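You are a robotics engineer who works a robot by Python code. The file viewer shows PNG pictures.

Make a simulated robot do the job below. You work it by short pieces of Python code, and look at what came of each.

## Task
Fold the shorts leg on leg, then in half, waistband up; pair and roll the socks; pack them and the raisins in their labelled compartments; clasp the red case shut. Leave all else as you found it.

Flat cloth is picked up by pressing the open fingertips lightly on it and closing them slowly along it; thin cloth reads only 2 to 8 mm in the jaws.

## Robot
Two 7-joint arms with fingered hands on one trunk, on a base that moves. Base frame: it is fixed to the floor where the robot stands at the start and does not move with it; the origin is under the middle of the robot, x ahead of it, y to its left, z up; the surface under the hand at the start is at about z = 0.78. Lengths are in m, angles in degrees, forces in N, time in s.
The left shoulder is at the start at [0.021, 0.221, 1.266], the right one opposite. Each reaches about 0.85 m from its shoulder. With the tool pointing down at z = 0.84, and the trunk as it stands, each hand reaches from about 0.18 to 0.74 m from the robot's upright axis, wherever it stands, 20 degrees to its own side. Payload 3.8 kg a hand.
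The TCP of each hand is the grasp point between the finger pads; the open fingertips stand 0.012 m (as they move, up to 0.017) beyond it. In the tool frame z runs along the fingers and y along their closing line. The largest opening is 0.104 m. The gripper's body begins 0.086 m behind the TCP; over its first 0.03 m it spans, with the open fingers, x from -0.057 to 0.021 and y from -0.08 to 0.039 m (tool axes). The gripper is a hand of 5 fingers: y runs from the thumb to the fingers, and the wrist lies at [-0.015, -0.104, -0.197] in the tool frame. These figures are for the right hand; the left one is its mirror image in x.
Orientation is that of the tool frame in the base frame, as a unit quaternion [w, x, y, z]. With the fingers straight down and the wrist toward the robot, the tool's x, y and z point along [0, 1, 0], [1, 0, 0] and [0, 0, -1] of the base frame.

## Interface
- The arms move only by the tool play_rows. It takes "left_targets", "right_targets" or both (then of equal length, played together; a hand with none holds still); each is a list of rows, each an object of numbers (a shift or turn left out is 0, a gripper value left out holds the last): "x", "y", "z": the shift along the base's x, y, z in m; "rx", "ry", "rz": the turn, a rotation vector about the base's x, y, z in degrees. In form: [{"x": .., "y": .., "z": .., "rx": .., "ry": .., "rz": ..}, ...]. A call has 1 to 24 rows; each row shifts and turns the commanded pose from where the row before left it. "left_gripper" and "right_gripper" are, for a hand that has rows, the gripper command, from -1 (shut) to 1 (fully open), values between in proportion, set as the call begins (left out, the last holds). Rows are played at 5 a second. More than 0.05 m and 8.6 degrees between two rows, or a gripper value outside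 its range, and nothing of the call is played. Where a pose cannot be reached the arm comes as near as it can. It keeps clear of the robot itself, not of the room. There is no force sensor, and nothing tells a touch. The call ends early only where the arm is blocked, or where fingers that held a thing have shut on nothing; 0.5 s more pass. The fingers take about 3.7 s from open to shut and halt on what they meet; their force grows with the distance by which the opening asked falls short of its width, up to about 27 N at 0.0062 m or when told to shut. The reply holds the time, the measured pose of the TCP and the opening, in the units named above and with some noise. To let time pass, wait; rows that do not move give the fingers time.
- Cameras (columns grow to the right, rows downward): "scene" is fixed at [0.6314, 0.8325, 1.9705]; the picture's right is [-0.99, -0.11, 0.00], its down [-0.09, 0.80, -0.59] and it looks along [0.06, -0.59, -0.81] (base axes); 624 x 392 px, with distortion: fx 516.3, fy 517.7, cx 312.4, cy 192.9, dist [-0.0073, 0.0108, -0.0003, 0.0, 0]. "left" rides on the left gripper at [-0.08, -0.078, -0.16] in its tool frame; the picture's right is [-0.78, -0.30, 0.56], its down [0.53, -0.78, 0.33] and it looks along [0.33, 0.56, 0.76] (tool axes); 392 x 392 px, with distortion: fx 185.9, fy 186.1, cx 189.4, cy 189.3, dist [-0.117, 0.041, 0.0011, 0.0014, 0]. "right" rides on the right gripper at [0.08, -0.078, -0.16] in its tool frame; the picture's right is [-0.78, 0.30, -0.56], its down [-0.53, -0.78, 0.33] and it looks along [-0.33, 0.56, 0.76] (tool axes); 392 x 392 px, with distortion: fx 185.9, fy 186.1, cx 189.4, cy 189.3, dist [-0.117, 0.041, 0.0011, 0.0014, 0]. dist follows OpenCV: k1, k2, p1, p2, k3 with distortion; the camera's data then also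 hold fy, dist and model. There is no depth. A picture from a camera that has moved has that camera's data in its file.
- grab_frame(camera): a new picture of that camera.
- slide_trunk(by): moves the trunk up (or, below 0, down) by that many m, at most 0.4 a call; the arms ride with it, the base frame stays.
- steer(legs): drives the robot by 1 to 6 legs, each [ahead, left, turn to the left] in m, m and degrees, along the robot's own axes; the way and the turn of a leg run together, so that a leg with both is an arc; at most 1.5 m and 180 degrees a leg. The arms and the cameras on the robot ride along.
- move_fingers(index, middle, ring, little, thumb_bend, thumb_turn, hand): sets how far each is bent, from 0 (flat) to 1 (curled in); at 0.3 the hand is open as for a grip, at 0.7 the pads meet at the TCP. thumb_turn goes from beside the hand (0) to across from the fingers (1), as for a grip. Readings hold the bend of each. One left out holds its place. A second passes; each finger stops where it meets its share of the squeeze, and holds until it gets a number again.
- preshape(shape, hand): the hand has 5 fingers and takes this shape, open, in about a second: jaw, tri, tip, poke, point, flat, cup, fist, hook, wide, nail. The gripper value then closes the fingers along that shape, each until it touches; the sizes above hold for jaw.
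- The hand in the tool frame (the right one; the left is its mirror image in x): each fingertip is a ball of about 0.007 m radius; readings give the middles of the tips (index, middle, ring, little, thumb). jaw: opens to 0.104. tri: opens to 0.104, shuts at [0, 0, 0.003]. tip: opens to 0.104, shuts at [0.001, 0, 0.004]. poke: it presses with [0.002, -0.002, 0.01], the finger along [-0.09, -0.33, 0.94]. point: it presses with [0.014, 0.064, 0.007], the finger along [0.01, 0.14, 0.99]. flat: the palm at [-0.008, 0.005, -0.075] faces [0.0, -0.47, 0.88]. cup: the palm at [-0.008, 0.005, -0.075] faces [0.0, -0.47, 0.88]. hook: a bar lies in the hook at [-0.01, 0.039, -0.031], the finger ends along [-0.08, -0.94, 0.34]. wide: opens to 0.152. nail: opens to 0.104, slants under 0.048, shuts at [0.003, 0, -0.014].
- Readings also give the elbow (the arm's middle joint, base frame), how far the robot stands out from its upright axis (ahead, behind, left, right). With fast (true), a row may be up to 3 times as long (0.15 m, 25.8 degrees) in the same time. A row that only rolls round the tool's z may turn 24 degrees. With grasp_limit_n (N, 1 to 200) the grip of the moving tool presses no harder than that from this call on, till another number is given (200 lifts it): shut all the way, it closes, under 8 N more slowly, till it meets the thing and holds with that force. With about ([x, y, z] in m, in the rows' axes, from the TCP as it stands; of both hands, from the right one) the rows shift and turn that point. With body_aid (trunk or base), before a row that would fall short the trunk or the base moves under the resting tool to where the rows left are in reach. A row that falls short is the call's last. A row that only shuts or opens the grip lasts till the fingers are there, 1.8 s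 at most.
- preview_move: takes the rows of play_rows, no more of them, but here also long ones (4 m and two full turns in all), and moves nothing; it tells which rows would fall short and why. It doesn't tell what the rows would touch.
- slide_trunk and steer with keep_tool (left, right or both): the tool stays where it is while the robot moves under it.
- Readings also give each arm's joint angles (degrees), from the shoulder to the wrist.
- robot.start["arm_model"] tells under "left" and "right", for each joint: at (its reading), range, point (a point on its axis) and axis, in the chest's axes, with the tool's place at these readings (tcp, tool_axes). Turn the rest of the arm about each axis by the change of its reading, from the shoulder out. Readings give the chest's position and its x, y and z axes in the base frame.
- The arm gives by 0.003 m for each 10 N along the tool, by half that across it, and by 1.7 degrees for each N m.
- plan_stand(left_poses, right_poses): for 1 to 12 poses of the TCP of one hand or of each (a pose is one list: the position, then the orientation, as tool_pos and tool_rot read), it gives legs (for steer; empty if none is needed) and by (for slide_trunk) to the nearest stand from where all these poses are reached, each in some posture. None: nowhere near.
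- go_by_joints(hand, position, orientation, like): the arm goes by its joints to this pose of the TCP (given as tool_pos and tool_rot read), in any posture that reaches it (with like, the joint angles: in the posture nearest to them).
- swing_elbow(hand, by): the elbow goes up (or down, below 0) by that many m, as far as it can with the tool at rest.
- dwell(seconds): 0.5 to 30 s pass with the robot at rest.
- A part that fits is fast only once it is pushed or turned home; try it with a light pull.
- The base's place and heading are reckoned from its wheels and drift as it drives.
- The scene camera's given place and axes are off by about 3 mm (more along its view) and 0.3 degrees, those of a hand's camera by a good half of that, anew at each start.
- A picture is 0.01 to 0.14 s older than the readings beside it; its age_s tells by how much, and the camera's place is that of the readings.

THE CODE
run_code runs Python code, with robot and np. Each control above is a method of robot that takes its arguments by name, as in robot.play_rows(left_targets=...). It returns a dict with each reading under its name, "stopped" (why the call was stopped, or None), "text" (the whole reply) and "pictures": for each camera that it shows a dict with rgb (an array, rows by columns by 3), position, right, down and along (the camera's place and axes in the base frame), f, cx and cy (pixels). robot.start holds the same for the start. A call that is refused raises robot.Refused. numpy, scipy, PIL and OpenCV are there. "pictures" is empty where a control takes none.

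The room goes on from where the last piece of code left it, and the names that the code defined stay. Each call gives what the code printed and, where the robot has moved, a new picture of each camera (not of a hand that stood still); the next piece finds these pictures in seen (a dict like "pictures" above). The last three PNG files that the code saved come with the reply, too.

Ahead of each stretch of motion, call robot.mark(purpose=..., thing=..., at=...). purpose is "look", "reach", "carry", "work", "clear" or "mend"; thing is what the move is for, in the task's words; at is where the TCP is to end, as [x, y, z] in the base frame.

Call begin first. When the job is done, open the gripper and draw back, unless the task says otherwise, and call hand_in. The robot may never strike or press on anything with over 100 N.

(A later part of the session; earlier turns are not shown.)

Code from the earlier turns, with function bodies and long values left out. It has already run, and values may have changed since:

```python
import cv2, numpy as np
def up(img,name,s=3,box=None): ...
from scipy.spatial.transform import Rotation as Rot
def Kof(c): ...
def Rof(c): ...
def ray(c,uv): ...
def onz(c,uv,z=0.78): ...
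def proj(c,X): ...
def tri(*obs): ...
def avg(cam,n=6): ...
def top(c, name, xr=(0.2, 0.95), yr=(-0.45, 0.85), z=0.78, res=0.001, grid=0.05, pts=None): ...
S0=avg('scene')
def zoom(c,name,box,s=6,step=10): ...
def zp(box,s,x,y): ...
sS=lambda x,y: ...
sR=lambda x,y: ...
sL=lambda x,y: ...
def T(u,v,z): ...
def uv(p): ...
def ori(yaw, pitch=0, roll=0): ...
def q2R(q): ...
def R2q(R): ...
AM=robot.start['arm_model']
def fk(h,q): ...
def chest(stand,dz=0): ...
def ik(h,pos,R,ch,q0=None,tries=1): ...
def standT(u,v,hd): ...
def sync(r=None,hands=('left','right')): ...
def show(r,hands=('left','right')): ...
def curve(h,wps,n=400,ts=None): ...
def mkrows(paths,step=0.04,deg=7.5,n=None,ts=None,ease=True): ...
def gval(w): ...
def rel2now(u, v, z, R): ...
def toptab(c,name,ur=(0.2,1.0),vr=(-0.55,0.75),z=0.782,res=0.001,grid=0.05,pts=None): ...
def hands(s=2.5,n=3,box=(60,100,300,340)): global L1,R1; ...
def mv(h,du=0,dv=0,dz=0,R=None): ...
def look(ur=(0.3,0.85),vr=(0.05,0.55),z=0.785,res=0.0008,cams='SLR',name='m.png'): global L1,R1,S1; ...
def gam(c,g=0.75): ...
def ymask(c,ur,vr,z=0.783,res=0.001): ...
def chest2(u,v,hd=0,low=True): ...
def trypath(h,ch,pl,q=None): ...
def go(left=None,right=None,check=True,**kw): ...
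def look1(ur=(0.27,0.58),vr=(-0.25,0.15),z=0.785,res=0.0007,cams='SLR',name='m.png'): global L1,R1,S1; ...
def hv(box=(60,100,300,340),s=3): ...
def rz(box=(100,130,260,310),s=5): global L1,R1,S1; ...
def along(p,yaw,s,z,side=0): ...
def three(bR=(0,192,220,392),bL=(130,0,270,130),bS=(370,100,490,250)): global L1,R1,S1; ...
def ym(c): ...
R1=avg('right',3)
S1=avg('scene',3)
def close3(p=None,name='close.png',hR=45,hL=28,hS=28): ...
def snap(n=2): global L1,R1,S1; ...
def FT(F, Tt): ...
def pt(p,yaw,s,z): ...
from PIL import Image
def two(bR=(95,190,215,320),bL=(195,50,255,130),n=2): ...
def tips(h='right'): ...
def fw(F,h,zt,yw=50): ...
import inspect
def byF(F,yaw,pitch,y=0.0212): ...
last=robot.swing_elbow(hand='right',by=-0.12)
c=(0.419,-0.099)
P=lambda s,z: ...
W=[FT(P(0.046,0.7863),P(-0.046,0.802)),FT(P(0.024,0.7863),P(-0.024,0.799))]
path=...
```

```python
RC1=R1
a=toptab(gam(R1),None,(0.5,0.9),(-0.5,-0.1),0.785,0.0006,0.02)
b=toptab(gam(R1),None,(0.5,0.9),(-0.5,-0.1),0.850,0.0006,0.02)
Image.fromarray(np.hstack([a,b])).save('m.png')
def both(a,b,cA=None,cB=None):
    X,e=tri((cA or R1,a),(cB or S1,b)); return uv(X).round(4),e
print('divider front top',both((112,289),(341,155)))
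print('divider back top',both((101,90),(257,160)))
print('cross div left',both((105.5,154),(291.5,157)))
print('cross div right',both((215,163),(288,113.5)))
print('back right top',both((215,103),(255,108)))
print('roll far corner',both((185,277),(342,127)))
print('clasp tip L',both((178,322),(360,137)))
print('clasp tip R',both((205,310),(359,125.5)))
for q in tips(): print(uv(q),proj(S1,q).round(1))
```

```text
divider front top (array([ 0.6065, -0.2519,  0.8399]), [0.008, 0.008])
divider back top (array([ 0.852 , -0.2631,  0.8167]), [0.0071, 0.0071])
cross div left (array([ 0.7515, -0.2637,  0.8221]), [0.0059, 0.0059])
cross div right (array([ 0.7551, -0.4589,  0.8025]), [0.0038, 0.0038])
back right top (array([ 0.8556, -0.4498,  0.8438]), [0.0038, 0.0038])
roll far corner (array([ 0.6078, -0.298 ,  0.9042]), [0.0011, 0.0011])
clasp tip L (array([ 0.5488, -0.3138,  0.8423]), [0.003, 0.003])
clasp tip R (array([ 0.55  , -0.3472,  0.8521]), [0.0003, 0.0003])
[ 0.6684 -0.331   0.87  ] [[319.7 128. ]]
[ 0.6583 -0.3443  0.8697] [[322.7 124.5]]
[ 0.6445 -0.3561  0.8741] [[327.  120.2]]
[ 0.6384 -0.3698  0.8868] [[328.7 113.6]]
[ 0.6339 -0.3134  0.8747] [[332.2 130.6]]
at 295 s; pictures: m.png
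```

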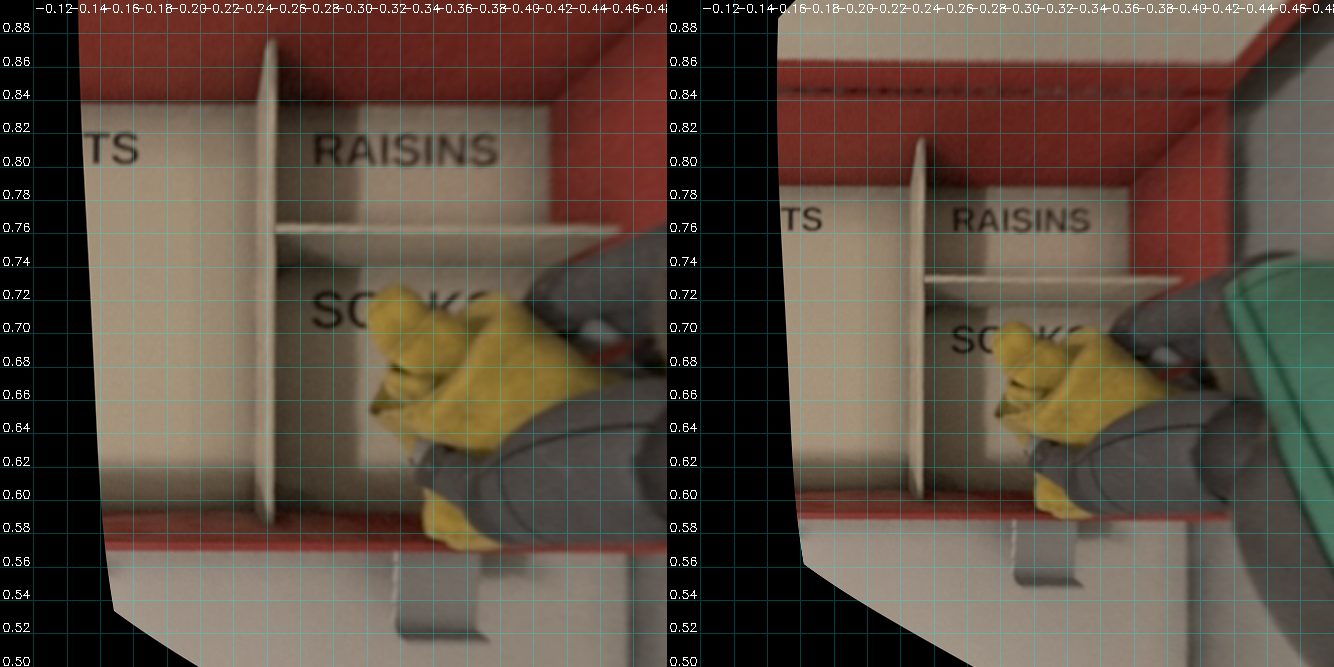

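```python
go(right=[(T(0.661,-0.313,0.84),ori(-35,-6)),(T(0.665,-0.314,0.816),ori(-35,-6)),(T(0.678,-0.323,0.801),ori(-35,-6))],n=7)
snap(1)
a=zoom(gam(R1,0.7),None,(100,150,230,310),6); b=zoom(gam(S1,0.7),None,(285,100,355,170),13)
H=max(a.shape[0],b.shape[0]); Image.fromarray(np.hstack([np.pad(i,((0,H-i.shape[0]),(0,0),(0,0))) for i in (a,b)])).save('h.png')
```

```text
7 rows
t 296.6 stopped None base [0.0302, 0.1054, 1.5] chest [0.0366, 0.1048, 1.166]
  right uvz [ 0.6778 -0.3234  0.8011] err mm [-0.2 -0.4  0.1] deg [-0.4  0.1  0.2] w 0.0235 bend [0.61, 0.61, 0.65, 0.66, 0.61, 1.0] q [60, 23, -34, 50, 22, -68, 37]
at 297 s; pictures: scene, right, h.png
```

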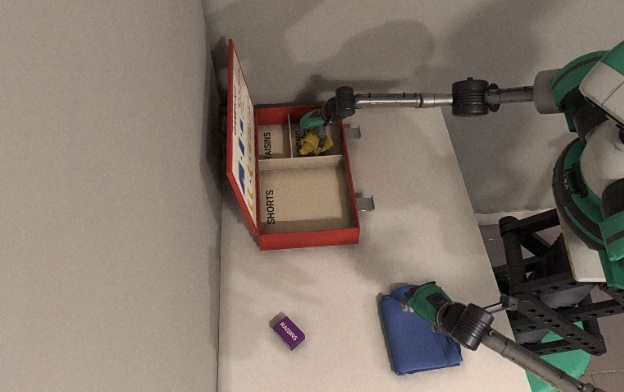

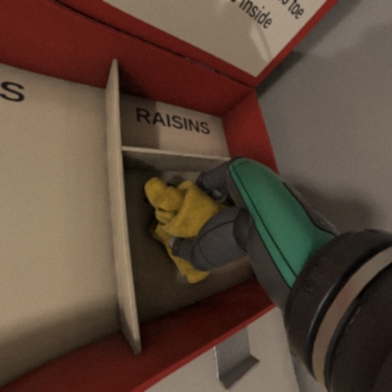

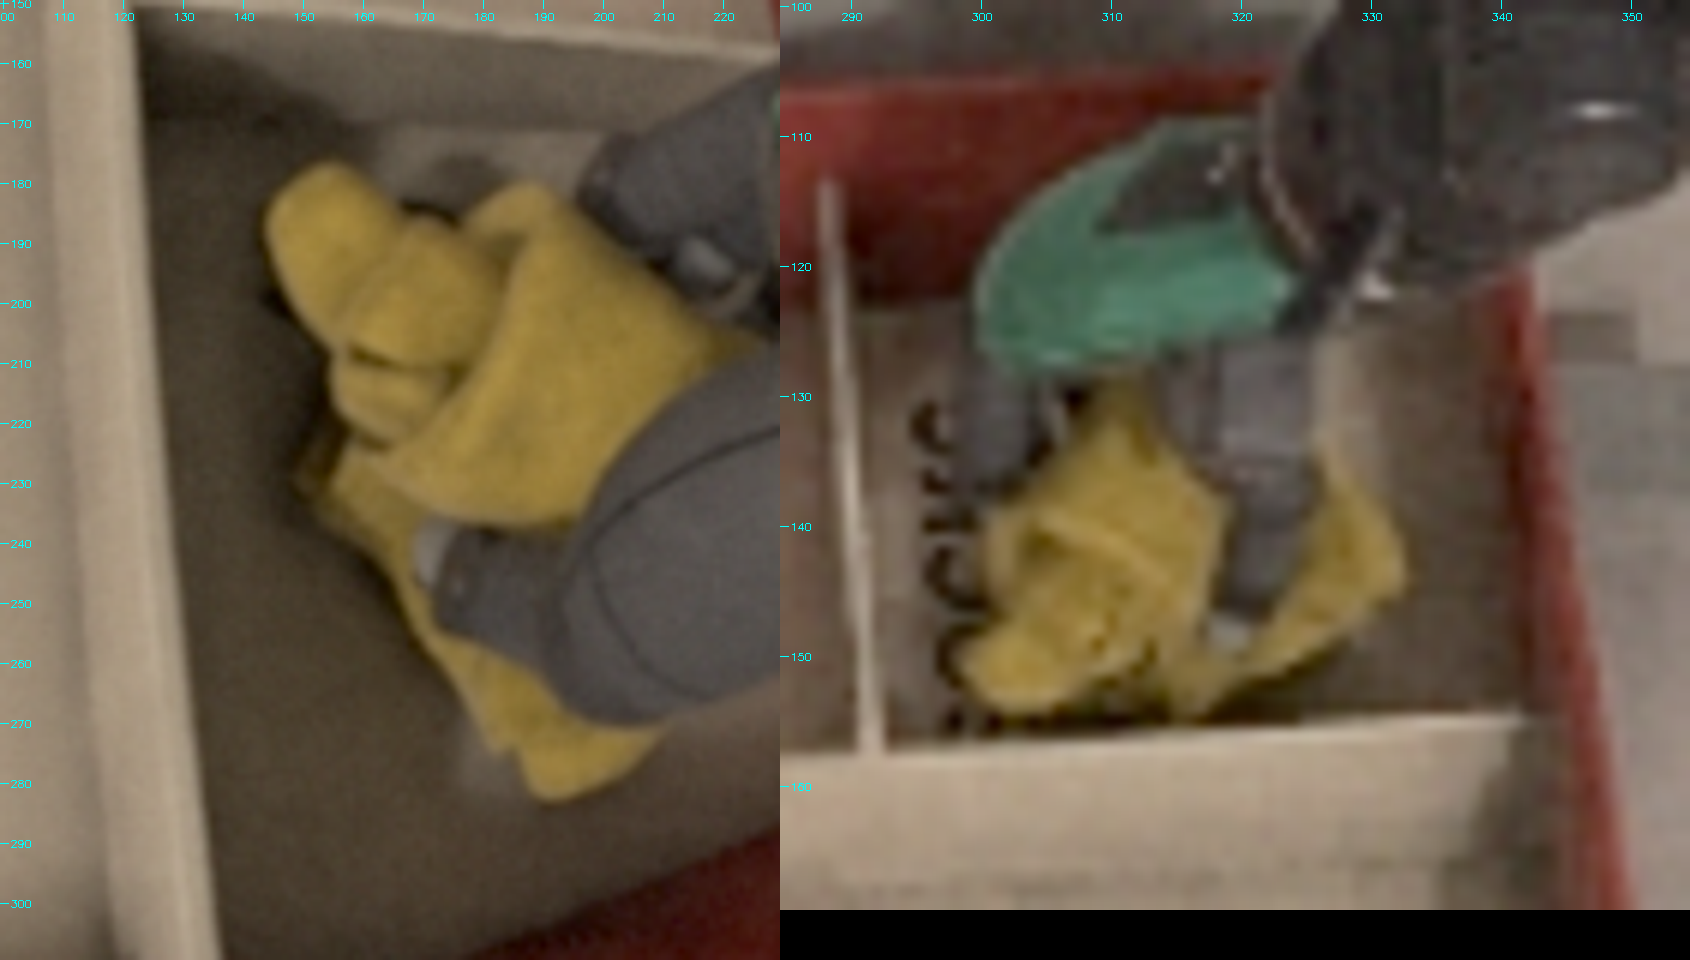

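```python
robot.mark(purpose='clear',thing='socks',at=T(0.65,-0.30,0.91).tolist())
go(right=[(T(0.667,-0.3155,0.801),ori(-35,-4)),(T(0.666,-0.315,0.802),ori(-35,-2))],rw=0.075,n=9,ts=[5,9],ease=False)
for q in tips(): print(uv(q))
def cmp(bR=(100,150,230,310),bS=(285,100,355,170)):
    snap(1)
    a=zoom(gam(R1,0.7),None,bR,6); b=zoom(gam(S1,0.7),None,bS,13)
    H=max(a.shape[0],b.shape[0]); Image.fromarray(np.hstack([np.pad(i,((0,H-i.shape[0]),(0,0),(0,0))) for i in (a,b)])).save('h.png')
cmp()
```

```text
9 rows
t 298.8 stopped None base [0.0302, 0.1054, 1.5] chest [0.0366, 0.1047, 1.166]
  right uvz [ 0.6663 -0.3157  0.8027] err mm [ 0.3 -0.7  0.7] deg [-0.3  0.3  0.1] w 0.074 bend [0.41, 0.41, 0.41, 0.43, 0.42, 0.99] q [54, 26, -34, 62, 18, -69, 42]
[ 0.7059 -0.3363  0.797 ]
[ 0.6962 -0.3511  0.7959]
[ 0.6872 -0.3646  0.8013]
[ 0.6786 -0.3757  0.8145]
[ 0.6289 -0.2906  0.8017]
at 299 s; pictures: scene, right, h.png
```

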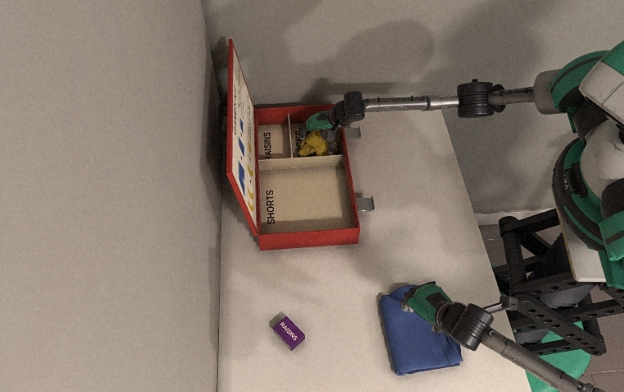

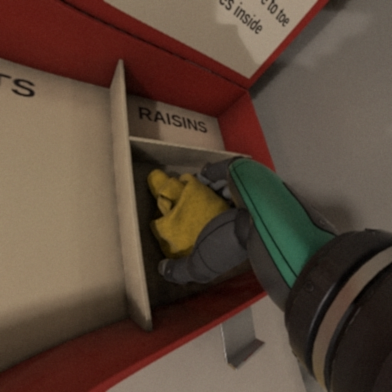

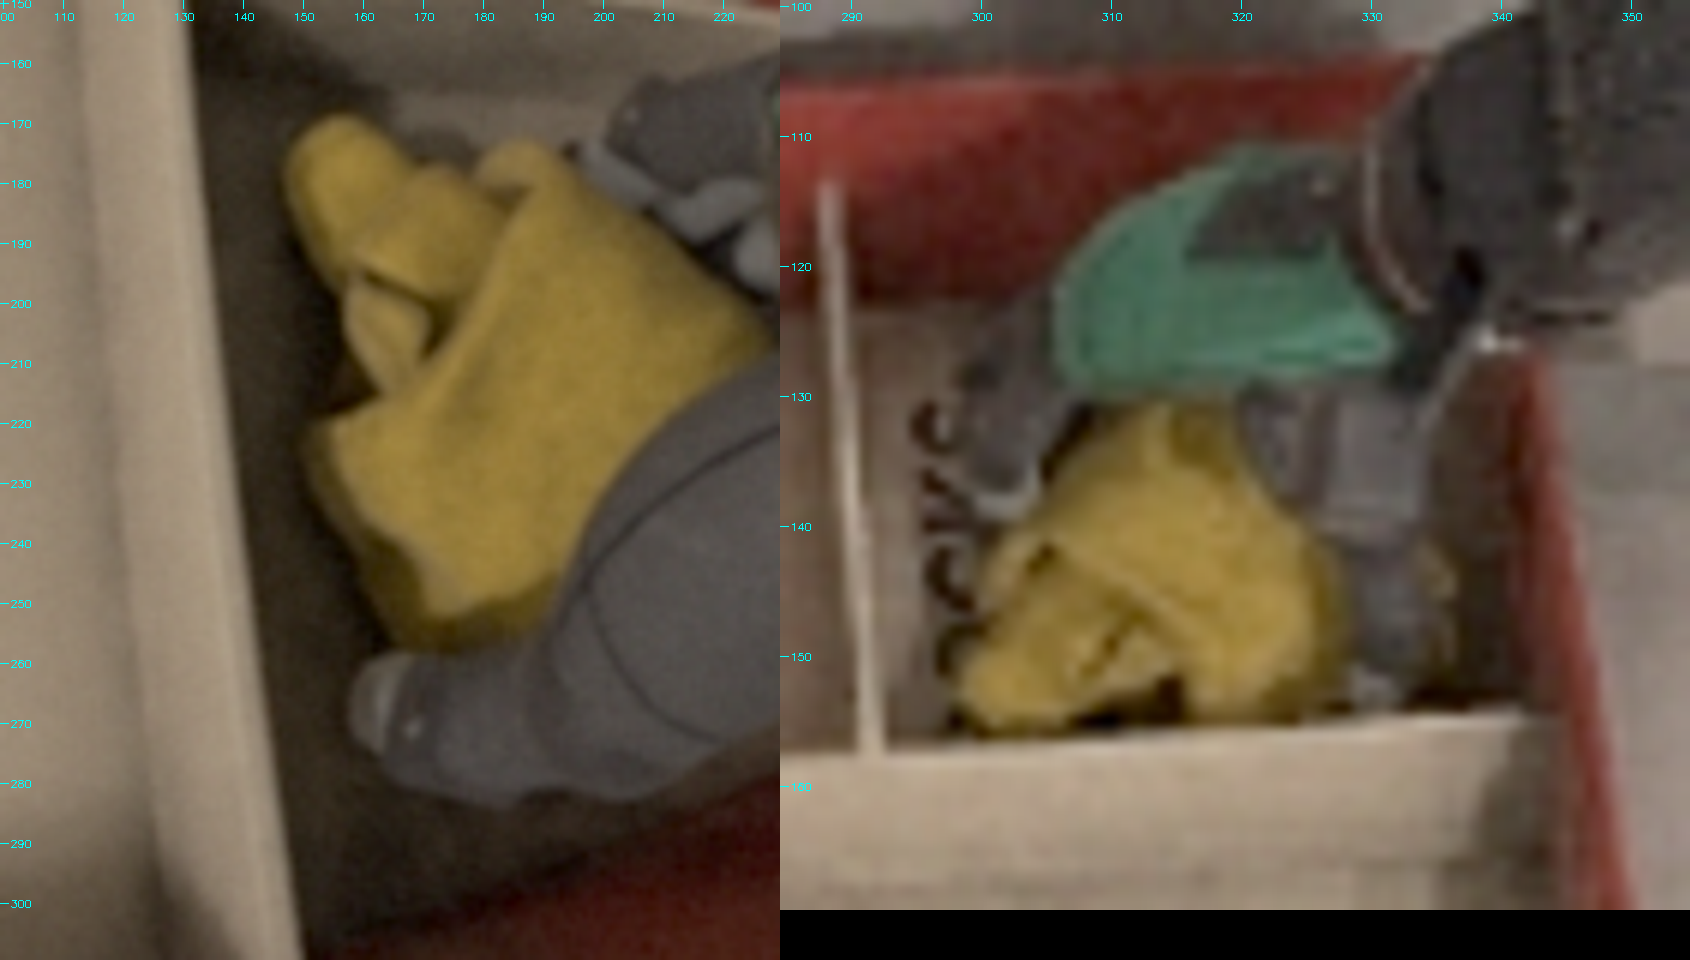

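```python
go(right=[(T(0.667,-0.316,0.86),ori(-35,-2)),(T(0.655,-0.29,0.905),ori(-28,2))],n=5)
cmp((90,130,230,290))
a=toptab(gam(R1),'m.png',(0.56,0.8),(-0.45,-0.2),0.797,0.0004,0.02)
```

```text
5 rows
t 300.3 stopped None base [0.0302, 0.1054, 1.5] chest [0.0365, 0.1049, 1.1662]
  right uvz [ 0.6549 -0.2908  0.9055] err mm [-0.1 -0.8  0.5] deg [-0.3  0.1 -0.3] w 0.074 bend [0.41, 0.41, 0.41, 0.43, 0.42, 0.99] q [55, 32, -33, 81, 23, -80, 40]
at 300 s; pictures: scene, right, h.png, m.png
```

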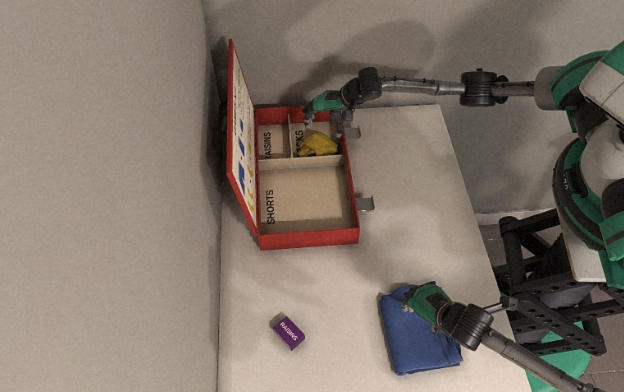

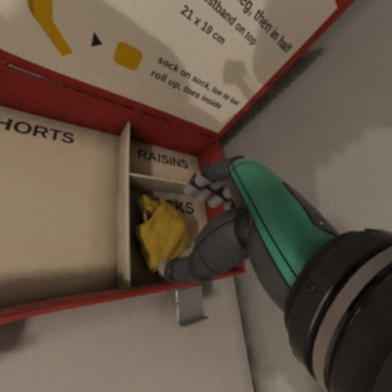

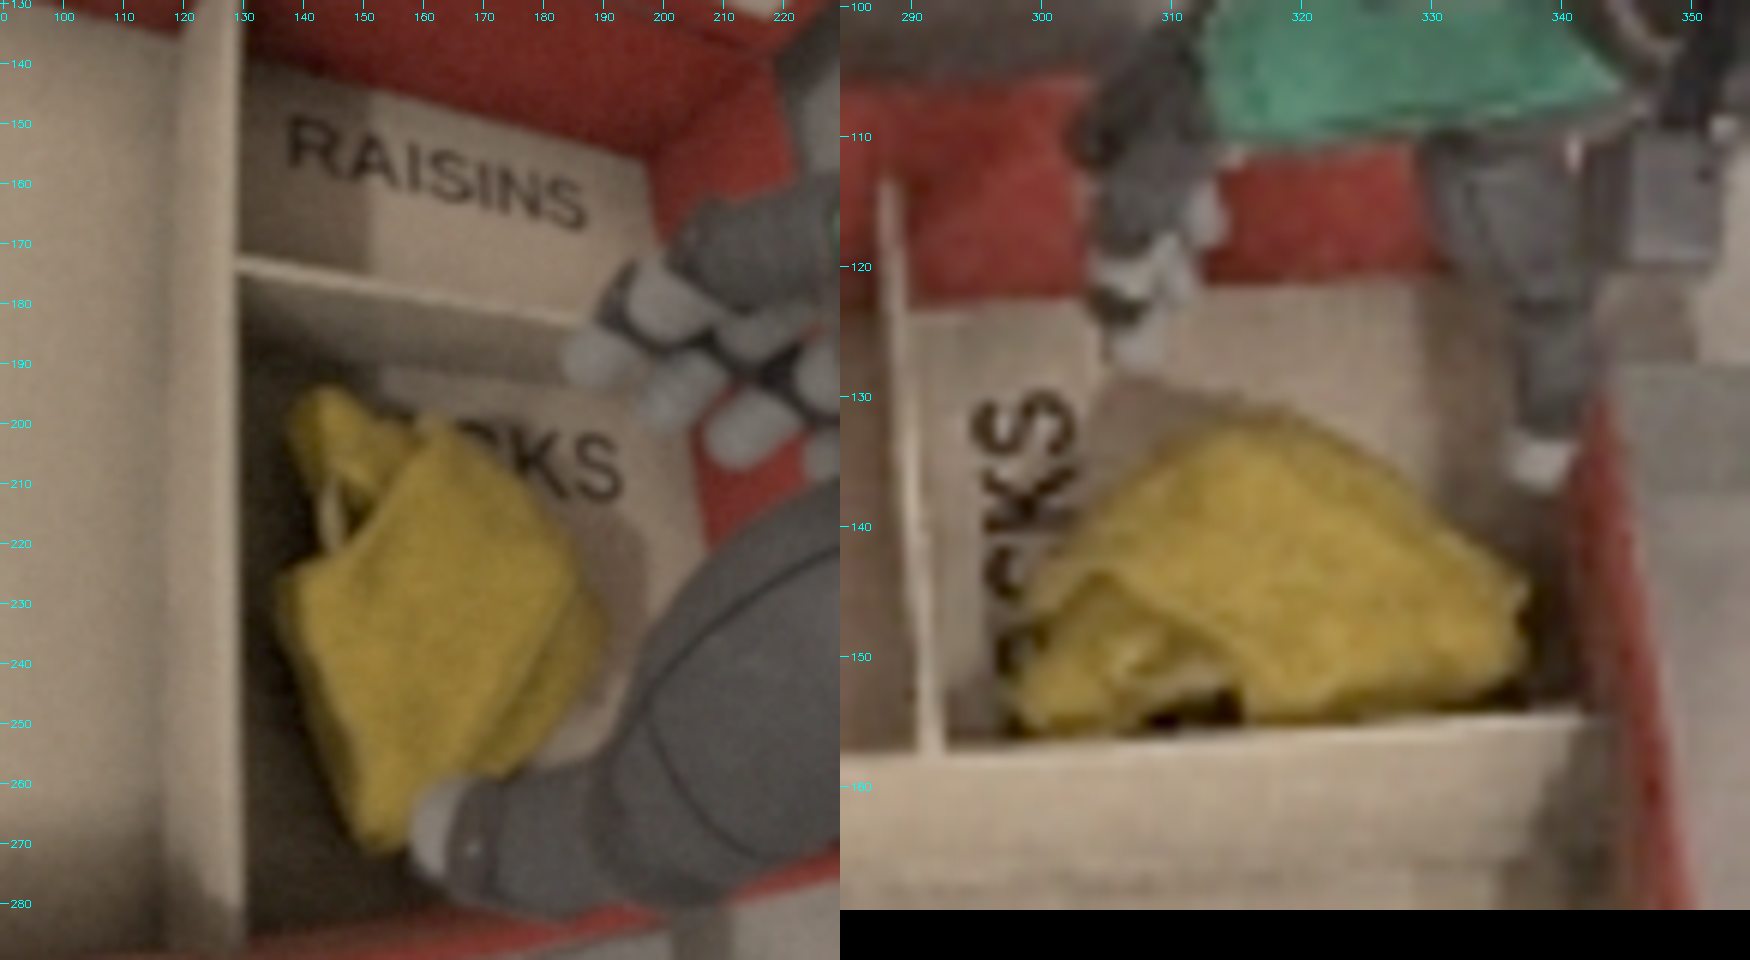

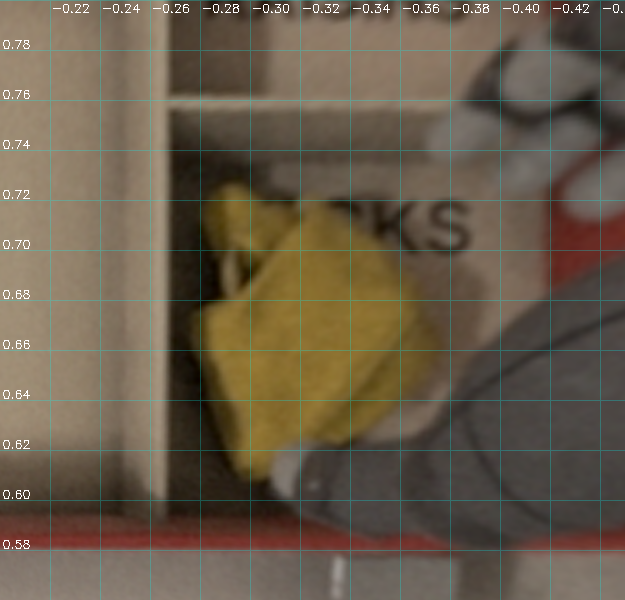

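```python
snap(3)
a=zoom(gam(S0,0.55),None,(440,150,624,392),4); b=zoom(gam(S1,0.55),None,(440,150,624,392),4)
Image.fromarray(np.hstack([a,b])).save('h.png')
toptab(gam(S1),'m.png',(0.33,0.92),(-0.28,0.42),0.793,0.0006,0.02)
print({k:v for k,v in robot.start.items() if k in('robot x, y, heading','stands out','chest position','chest axes','trunk travel left (down, up)')})
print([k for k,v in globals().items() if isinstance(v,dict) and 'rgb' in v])
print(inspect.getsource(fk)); print(AM['right'])
```

```text
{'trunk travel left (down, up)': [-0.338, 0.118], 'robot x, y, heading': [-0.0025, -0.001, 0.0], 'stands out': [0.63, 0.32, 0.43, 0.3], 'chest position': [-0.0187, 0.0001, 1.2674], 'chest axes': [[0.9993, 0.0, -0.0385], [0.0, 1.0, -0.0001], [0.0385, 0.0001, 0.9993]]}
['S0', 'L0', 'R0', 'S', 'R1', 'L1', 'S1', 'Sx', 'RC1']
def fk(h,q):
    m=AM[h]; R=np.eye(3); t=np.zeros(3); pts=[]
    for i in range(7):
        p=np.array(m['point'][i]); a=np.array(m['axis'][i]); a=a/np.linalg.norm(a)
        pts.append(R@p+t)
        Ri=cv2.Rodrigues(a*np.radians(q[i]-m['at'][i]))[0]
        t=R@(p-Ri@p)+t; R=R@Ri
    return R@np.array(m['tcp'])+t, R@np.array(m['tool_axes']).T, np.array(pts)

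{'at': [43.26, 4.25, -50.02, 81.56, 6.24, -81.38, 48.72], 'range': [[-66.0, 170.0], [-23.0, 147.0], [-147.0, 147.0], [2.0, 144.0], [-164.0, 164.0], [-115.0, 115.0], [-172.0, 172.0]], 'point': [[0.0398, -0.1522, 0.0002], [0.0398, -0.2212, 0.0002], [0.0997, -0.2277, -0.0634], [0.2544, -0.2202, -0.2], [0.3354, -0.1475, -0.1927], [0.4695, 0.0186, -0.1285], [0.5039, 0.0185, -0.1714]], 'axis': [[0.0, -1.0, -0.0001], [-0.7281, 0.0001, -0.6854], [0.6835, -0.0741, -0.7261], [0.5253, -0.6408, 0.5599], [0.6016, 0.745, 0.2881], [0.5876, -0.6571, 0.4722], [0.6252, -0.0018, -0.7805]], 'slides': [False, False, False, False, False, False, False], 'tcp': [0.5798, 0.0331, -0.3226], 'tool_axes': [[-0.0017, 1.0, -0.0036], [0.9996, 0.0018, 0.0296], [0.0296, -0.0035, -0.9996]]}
at 300 s; pictures: h.png, m.png
```

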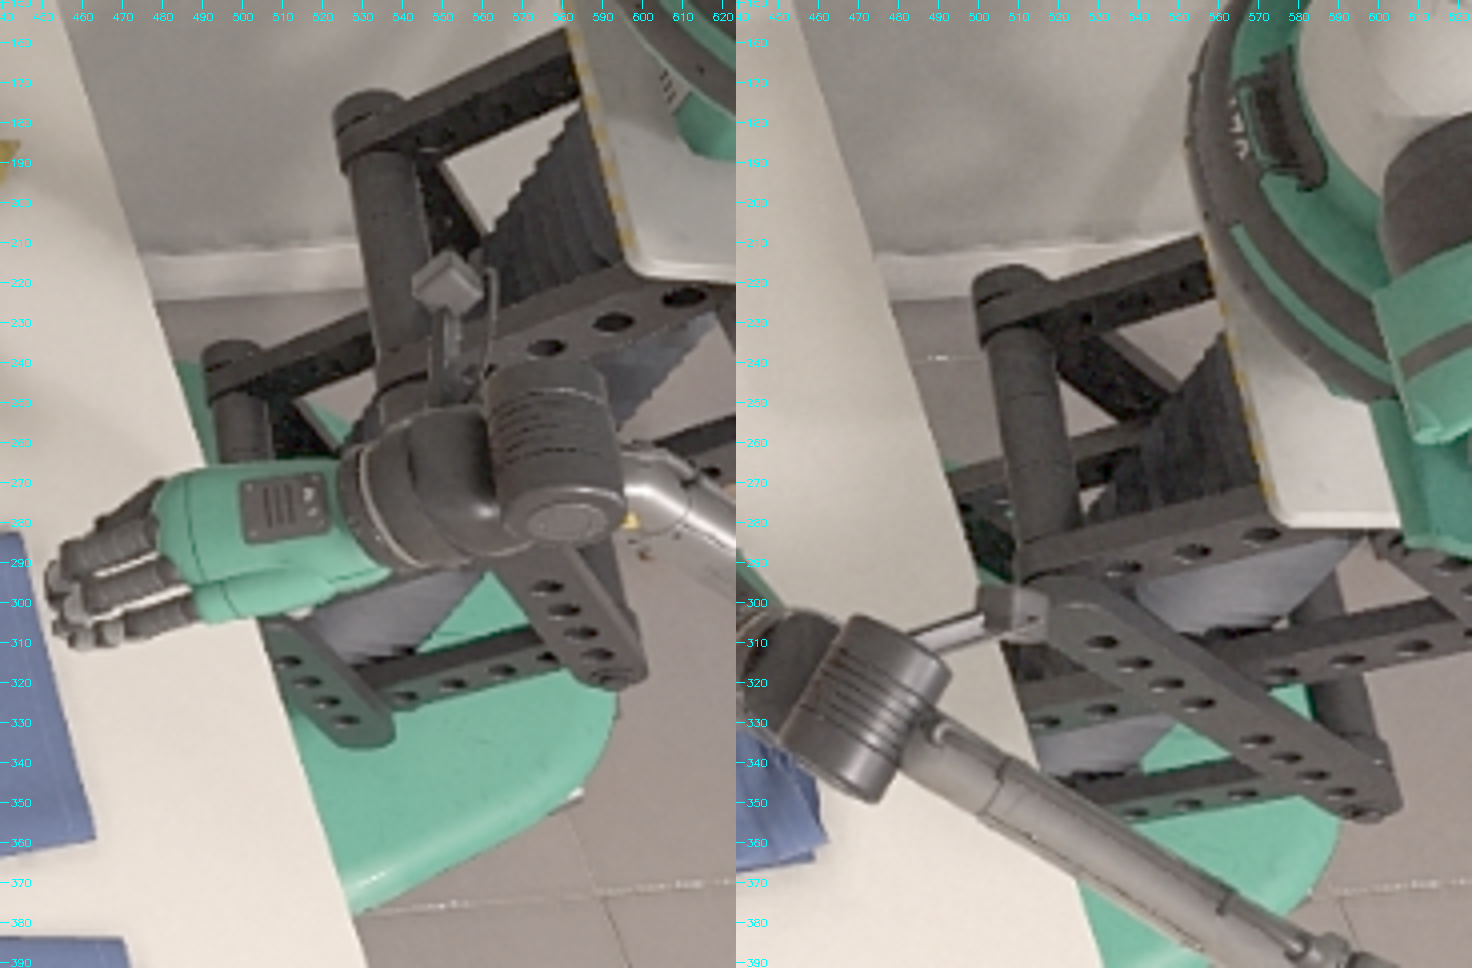

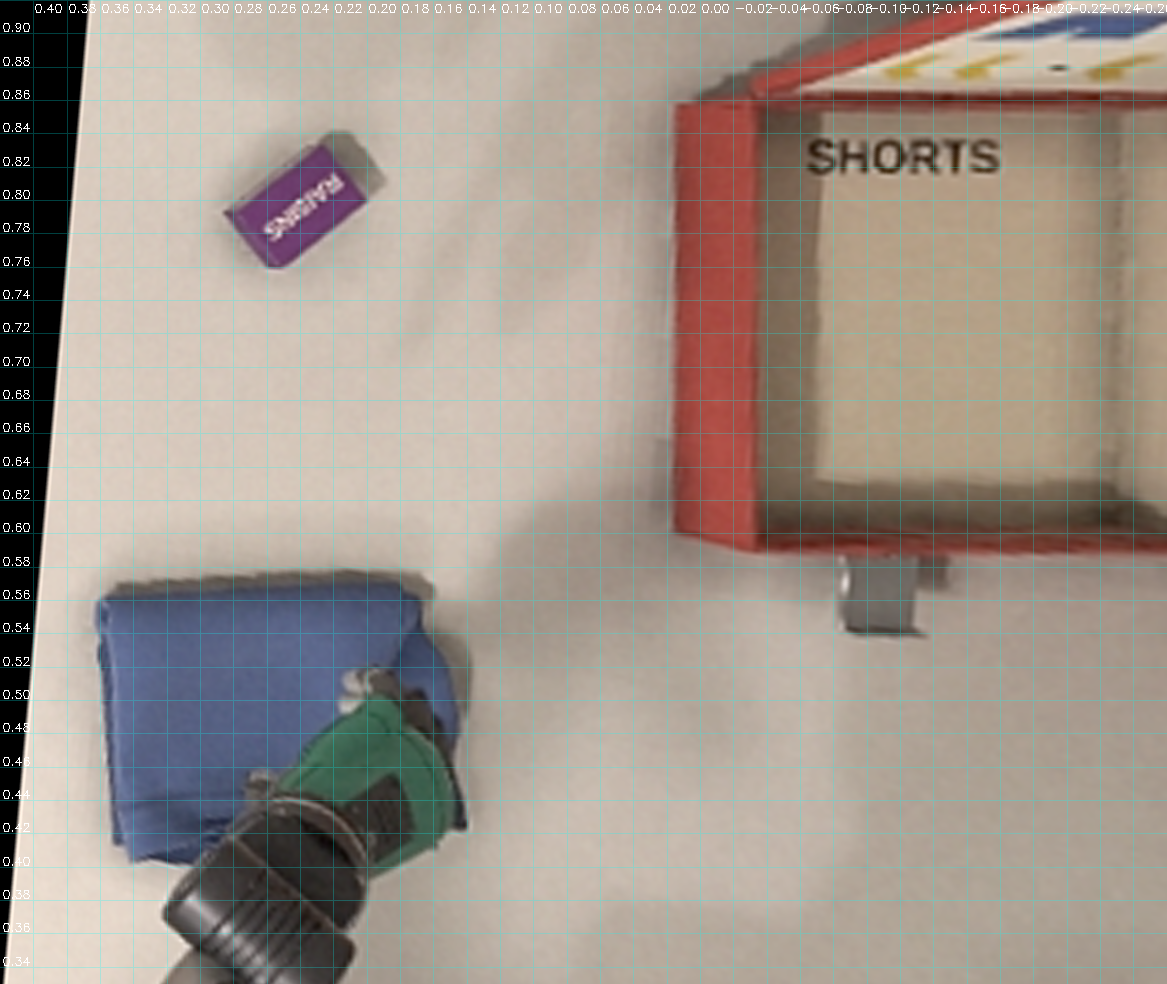

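```python
def rob(p,b):
    a=np.radians(b[2]); d=p[:2]-np.array(b[:2]); return np.array([d[0]*np.cos(a)+d[1]*np.sin(a),-d[0]*np.sin(a)+d[1]*np.cos(a),p[2]]).round(3)
for z in (0.65,0.7,0.75,0.8,0.85):
    print(z,rob(onz(S0,(523,180),z),(-0.0025,-0.001,0)),rob(onz(S1,(499,223),z),(0.0302,0.1054,1.5)),uv(onz(S1,(499,223),z)).round(3),rob(onz(S1,(510,295),z),(0.0302,0.1054,1.5)),uv(onz(S1,(510,295),z)).round(3))
def chest3(u,v,hd=0,dz=-0.1):
    k=-dz/0.1; Rz=Rot.from_euler('z',11+hd,degrees=True)
    return (T(u,v,0)+Rz.apply([-0.018+0.024*k,0,1.2675+dz]),(Rz*Rot.from_euler('y',2.2+5*k,degrees=True)).as_matrix())
def sh(h,ch): return uv(ch[0]+ch[1]@np.array(AM[h]['point'][1])).round(3)
def wd(h,ch,u,v,z,yw,pi,ro=0):
    w=T(u,v,z)+ori(yw,pi,ro).apply([-0.015 if h=='right' else 0.015,-0.104,-0.197]); return round(float(np.linalg.norm(uv(w)-sh(h,ch))),3)
for dz in (-0.1,-0.2):
  for (u,v,hd) in ((0.05,0.098,-9.5),(0.055,0.0,0),(0.055,0.1,0),(0.055,0.2,0),(0.055,0.3,0),(0.05,0.2,10)):
    ch=chest3(u,v,hd,dz)
    print(dz,(u,v,hd),'pickR',wd('right',ch,0.787,0.249,0.797,38,8),'pickR long',wd('right',ch,0.787,0.249,0.797,-52,0,-25),wd('right',ch,0.787,0.249,0.797,-52,0,25),'pickL',wd('left',ch,0.795,0.243,0.8,38,8),'placeR',wd('right',ch,0.79,-0.32,0.805,-30,15),'shorts L',wd('left',ch,0.795,-0.05,0.805,-10,15),'R',wd('right',ch,0.785,-0.16,0.805,10,15))
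```

```text
0.65 [ 0.065 -0.245  0.65 ] [ 0.122 -0.179  0.65 ] [ 0.141 -0.1    0.65 ] [0.123 0.057 0.65 ] [0.181 0.134 0.65 ]
0.7 [ 0.087 -0.204  0.7  ] [ 0.141 -0.146  0.7  ] [ 0.165 -0.069  0.7  ] [0.142 0.082 0.7  ] [0.203 0.155 0.7  ]
0.75 [ 0.108 -0.163  0.75 ] [ 0.16  -0.112  0.75 ] [ 0.189 -0.039  0.75 ] [0.161 0.107 0.75 ] [0.226 0.176 0.75 ]
0.8 [ 0.13  -0.122  0.8  ] [ 0.179 -0.078  0.8  ] [ 0.213 -0.009  0.8  ] [0.18  0.132 0.8  ] [0.249 0.198 0.8  ]
0.85 [ 0.151 -0.081  0.85 ] [ 0.198 -0.045  0.85 ] [0.237 0.021 0.85 ] [0.198 0.156 0.85 ] [0.271 0.219 0.85 ]
-0.1 (0.05, 0.098, -9.5) pickR 0.721 pickR long 0.896 0.737 pickL 0.596 placeR 0.638 shorts L 0.637 R 0.617
-0.1 (0.055, 0.0, 0) pickR 0.728 pickR long 0.92 0.761 pickL 0.613 placeR 0.586 shorts L 0.626 R 0.573
-0.1 (0.055, 0.1, 0) pickR 0.681 pickR long 0.859 0.7 pickL 0.628 placeR 0.6 shorts L 0.669 R 0.578
-0.1 (0.055, 0.2, 0) pickR 0.647 pickR long 0.805 0.65 pickL 0.659 placeR 0.631 shorts L 0.724 R 0.6
-0.1 (0.055, 0.3, 0) pickR 0.627 pickR long 0.761 0.611 pickL 0.702 placeR 0.674 shorts L 0.787 R 0.637
-0.1 (0.05, 0.2, 10) pickR 0.614 pickR long 0.772 0.617 pickL 0.7 placeR 0.606 shorts L 0.76 R 0.574
-0.2 (0.05, 0.098, -9.5) pickR 0.681 pickR long 0.864 0.7 pickL 0.55 placeR 0.59 shorts L 0.593 R 0.568
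-0.2 (0.055, 0.0, 0) pickR 0.688 pickR long 0.887 0.724 pickL 0.566 placeR 0.536 shorts L 0.58 R 0.523
-0.2 (0.055, 0.1, 0) pickR 0.639 pickR long 0.824 0.66 pickL 0.583 placeR 0.552 shorts L 0.626 R 0.529
-0.2 (0.055, 0.2, 0) pickR 0.602 pickR long 0.768 0.606 pickL 0.616 placeR 0.585 shorts L 0.684 R 0.553
-0.2 (0.055, 0.3, 0) pickR 0.581 pickR long 0.721 0.564 pickL 0.662 placeR 0.632 shorts L 0.751 R 0.593
-0.2 (0.05, 0.2, 10) pickR 0.568 pickR long 0.733 0.571 pickL 0.66 placeR 0.563 shorts L 0.724 R 0.528
at 300 s; pictures: none, as the robot has not moved
```

```python
ch=chest3(0.052,0.17,16)
q=last['right_joint angles']
trypath('right',ch,[(0.76,0.15,0.9,10,8,0),(0.787,0.249,0.86,38,8,0),(0.787,0.249,0.797,38,8,0),(0.76,0.05,0.92,0,15,0),(0.79,-0.31,0.9,-55,15,0),(0.792,-0.31,0.80,-55,15,0),(0.6,0.1,0.92,0,0,0),(0.557,0.27,0.795,0,-10,0),(0.56,0.2,1.03,0,0,0),(0.65,-0.1,1.0,0,10,0),(0.775,-0.1,0.805,0,15,0)],q)
robot.mark(purpose='reach',thing='raisins',at=T(0.787,0.249,0.797).tolist())
last=robot.steer(legs=[[0.005,0.072,25.5]]); sync(); show(last)
b=last['robot x, y, heading']; print(uv(np.array([b[0],b[1],0])),b[2]-11)
snap(3)
Image.fromarray(cv2.resize(gam(R1,0.8)['rgb'],None,fx=2.5,fy=2.5,interpolation=cv2.INTER_CUBIC)).save('r.png')
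```

```text
right (0.76, 0.15, 10, 8) 0.0 [ 54.  29. -36.  83.  22. -70.  35.] [ 0.39 -0.1   1.  ] [0.63 0.11 1.08]
   right (0.787, 0.249, 38, 8) 0.0 [ 63.  15. -37.  53.  41. -53.  -4.] [ 0.41 -0.02  1.02] [0.69 0.16 1.04]
   right (0.787, 0.249, 38, 8) 0.0 [ 61.  11. -38.  44.  42. -44.  -9.] [ 0.41 -0.    1.01] [0.69 0.16 0.98]
   right (0.76, 0.05, 0, 15) 0.0 [ 38.  30. -16.  95.  11. -72.  32.] [ 0.35 -0.12  0.96] [0.61 0.04 1.08]
   right (0.79, -0.31, -55, 15) 0.0 [ 47.  43.  -7.  60.  -5. -72.  57.] [ 0.37 -0.18  1.02] [ 0.69 -0.19  1.06]
   right (0.792, -0.31, -55, 15) 0.0 [ 46.  38. -10.  46. -10. -59.  66.] [ 0.37 -0.15  1.  ] [ 0.69 -0.19  0.96]
   right (0.6, 0.1, 0, 0) 0.0 [ 34.  37. -25. 120.  21. -99.  48.] [ 0.33 -0.15  0.96] [0.5  0.08 1.12]
   right (0.557, 0.27, 0, -10) 0.0 [ 42.  15. -48.  95.  11. -95.  62.] [ 0.34 -0.03  0.94] [0.49 0.26 1.01]
   right (0.56, 0.2, 0, 0) 0.0 [  70.   33.  -50.  117.   38. -114.   70.] [ 0.42 -0.1   1.06] [0.46 0.18 1.23]
   right (0.65, -0.1, 0, 10) 0.0 [ 17.  47.  17. 119.  36. -88.  22.] [ 0.28 -0.22  0.98] [ 0.51 -0.12  1.18]
   right (0.775, -0.1, 0, 15) 0.0 [ 24.  33.   1.  80.  21. -49.  13.] [ 0.3  -0.16  0.94] [ 0.62 -0.12  0.97]
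t 302.4 stopped None base [0.0151, 0.1779, 27.1] chest [0.0213, 0.1825, 1.166]
  left uvz [0.3702 0.5249 0.9101] err mm [0. 0. 0.] deg [0. 0. 0.] w 0.0425 bend [0.54, 0.54, 0.54, 0.54, 0.54, 1.0] q [74, 88, -76, 122, 106, -51, -36]
  right uvz [0.7631 0.0844 0.9055] err mm [0. 0. 0.] deg [0. 0. 0.] w 0.074 bend [0.41, 0.41, 0.41, 0.43, 0.42, 0.99] q [55, 32, -33, 81, 23, -80, 39]
[0.0488 0.1718 0.    ] 16.1
at 302 s; pictures: scene, right, left, r.png
```

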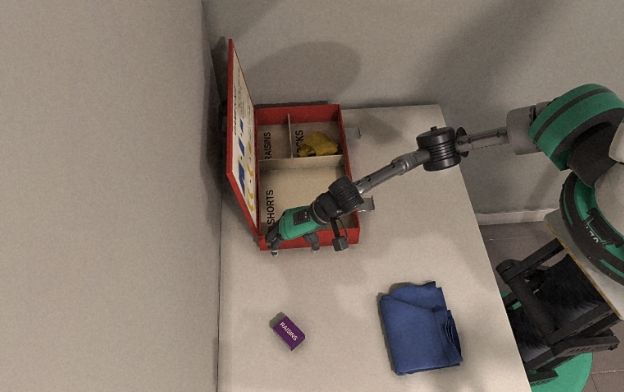

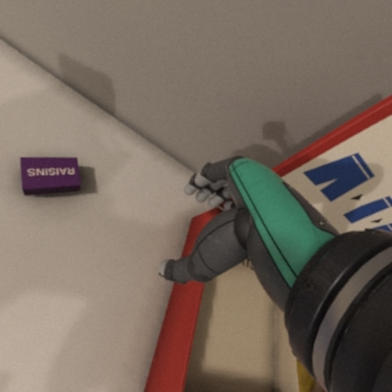

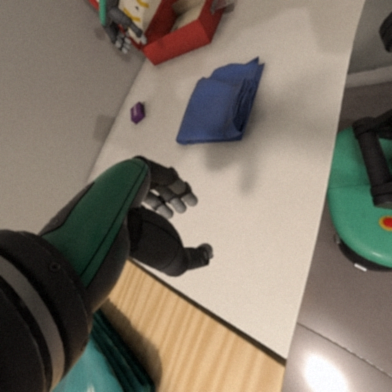

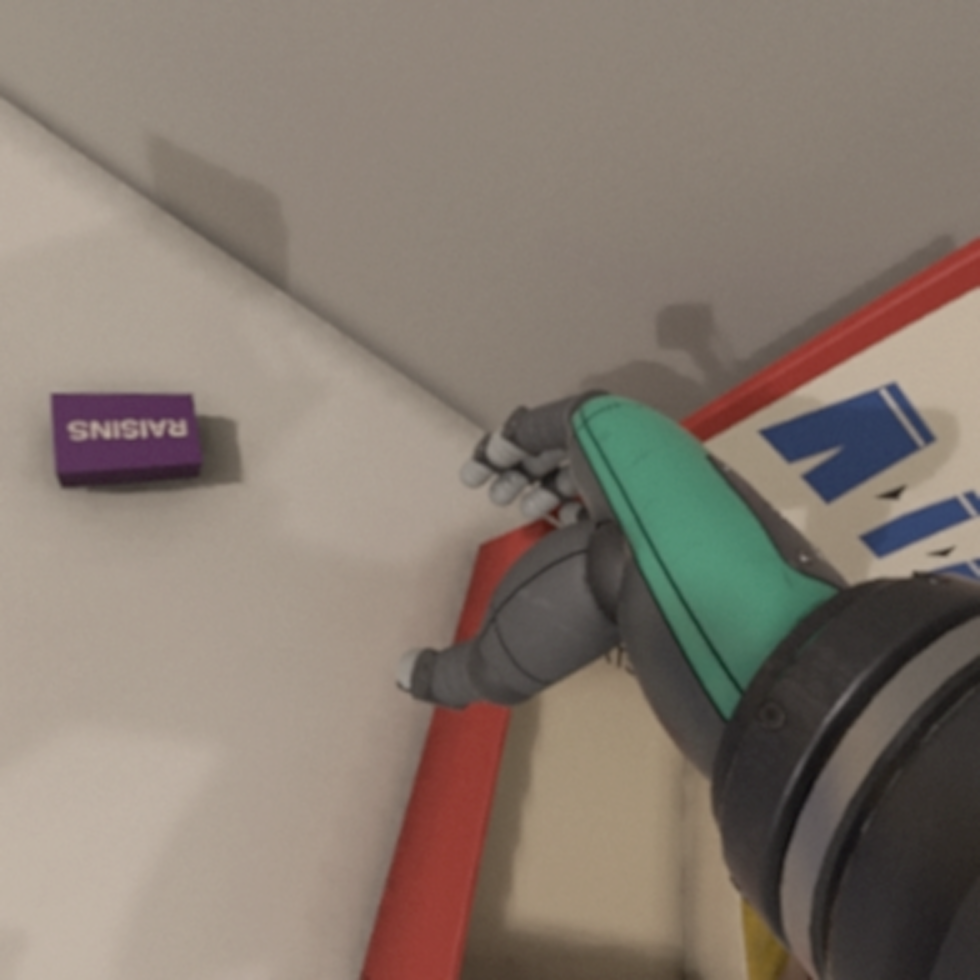

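```python
zoom(gam(R1,0.7),'h.png',(10,145,100,205),12,5)
RB1=R1
for z in (0.797,0.802,0.807):
    P=np.array([uv(onz(R1,a,z)) for a in ((20.3,157.2),(76.7,157.5),(80.2,184.7),(22.6,188.6))])
    print(z,P.mean(0).round(4),[round(float(np.linalg.norm(P[i]-P[(i+1)%4])),4) for i in range(4)],np.degrees(np.arctan2(*(P[1]-P[0]+P[2]-P[3])[[1,0]])).round(1))
print('bottom',[uv(onz(R1,a,0.779)).round(4) for a in ((24.5,194.5),(79.5,190.5))],[uv(onz(R1,a,0.802)).round(4) for a in ((22.6,188.6),(80.2,184.7))])
print('case back-left bottom',uv(onz(R1,(191.5,218.5),0.779)),uv(onz(R1,(146,391),0.779)))
toptab(gam(S1),'m.png',(0.36,0.62),(0.1,0.4),0.793,0.0004,0.02)
```

```text
0.797 [0.7882 0.2392 0.797 ] [0.0647, 0.0422, 0.0639, 0.0423] -52.4
0.802 [0.7862 0.2379 0.802 ] [0.0635, 0.0415, 0.0627, 0.0415] -52.5
0.807 [0.7842 0.2366 0.807 ] [0.0622, 0.0407, 0.0615, 0.0407] -52.4
bottom [array([0.751, 0.251, 0.779]), array([0.7899, 0.1993, 0.779 ])] [array([0.7507, 0.2501, 0.802 ]), array([0.7889, 0.2004, 0.802 ])]
case back-left bottom [0.8426 0.0072 0.779 ] [0.591  0.0055 0.779 ]
at 302 s; pictures: h.png, m.png
```

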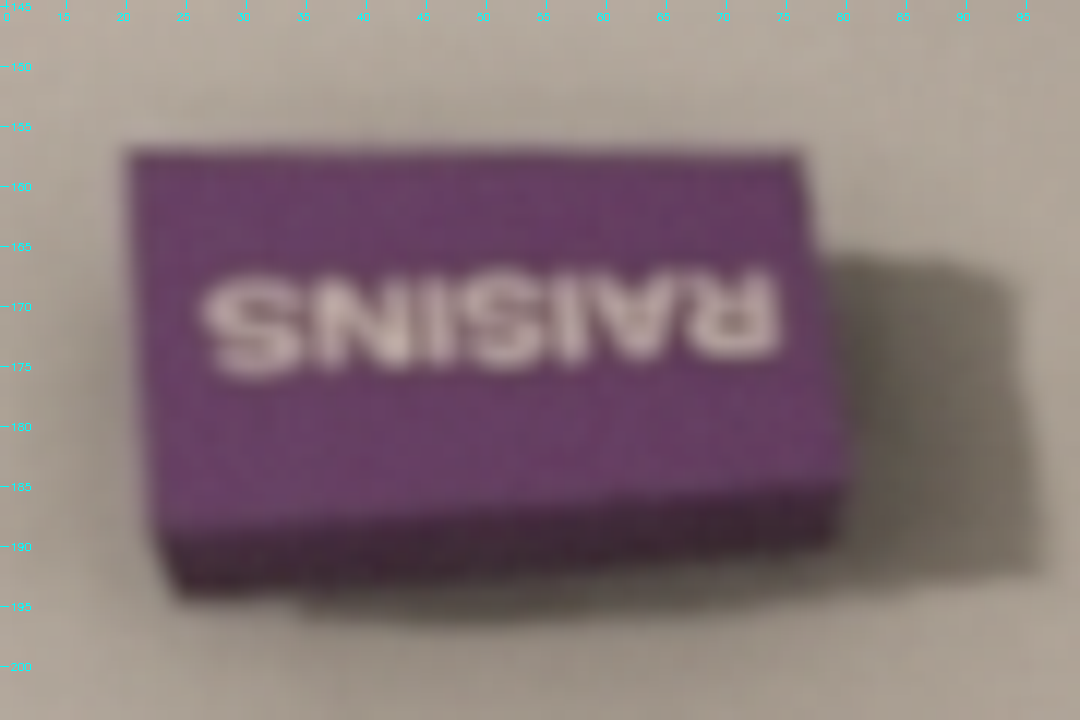

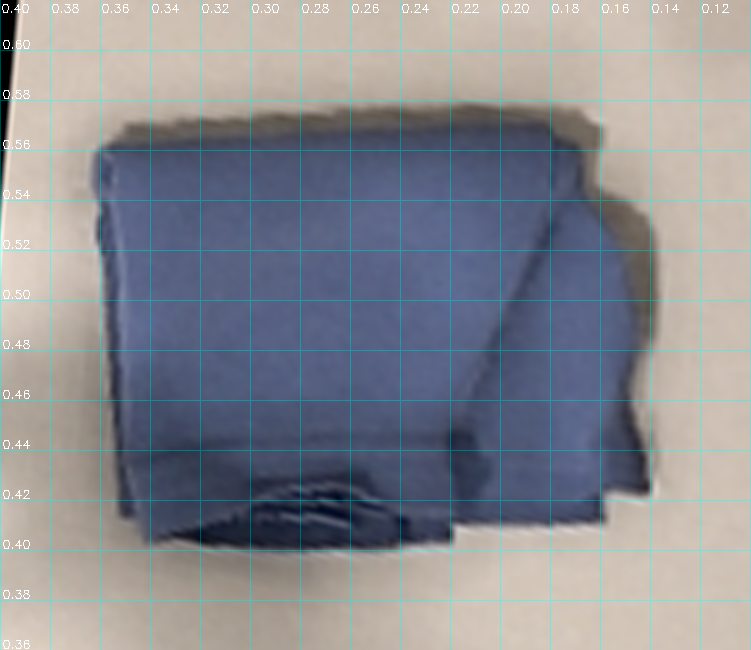

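```python
go(right=[(T(0.775,0.17,0.895),ori(20,5)),(T(0.785,0.234,0.85),ori(36,7)),(T(0.786,0.238,0.82),ori(37.5,7)),(T(0.786,0.238,0.797),ori(37.5,7))],rw=0.066,n=10)
snap(1)
zoom(gam(R1,0.7),'h.png',(110,160,240,300),7)
for q in tips(): print(uv(q))
```

```text
10 rows
t 304.7 stopped None base [0.0151, 0.1778, 27.1] chest [0.0219, 0.1818, 1.1661]
  right uvz [0.7856 0.2375 0.7962] err mm [-0.4 -0.5 -0.8] deg [ 0.1  0.4 -0. ] w 0.0648 bend [0.45, 0.45, 0.45, 0.44, 0.46, 0.99] q [61, 13, -38, 45, 44, -45, -9]
[0.814  0.2664 0.7968]
[0.8245 0.2527 0.7968]
[0.8348 0.2397 0.8006]
[0.8431 0.2287 0.8126]
[0.7535 0.2128 0.7881]
at 305 s; pictures: scene, right, h.png
```

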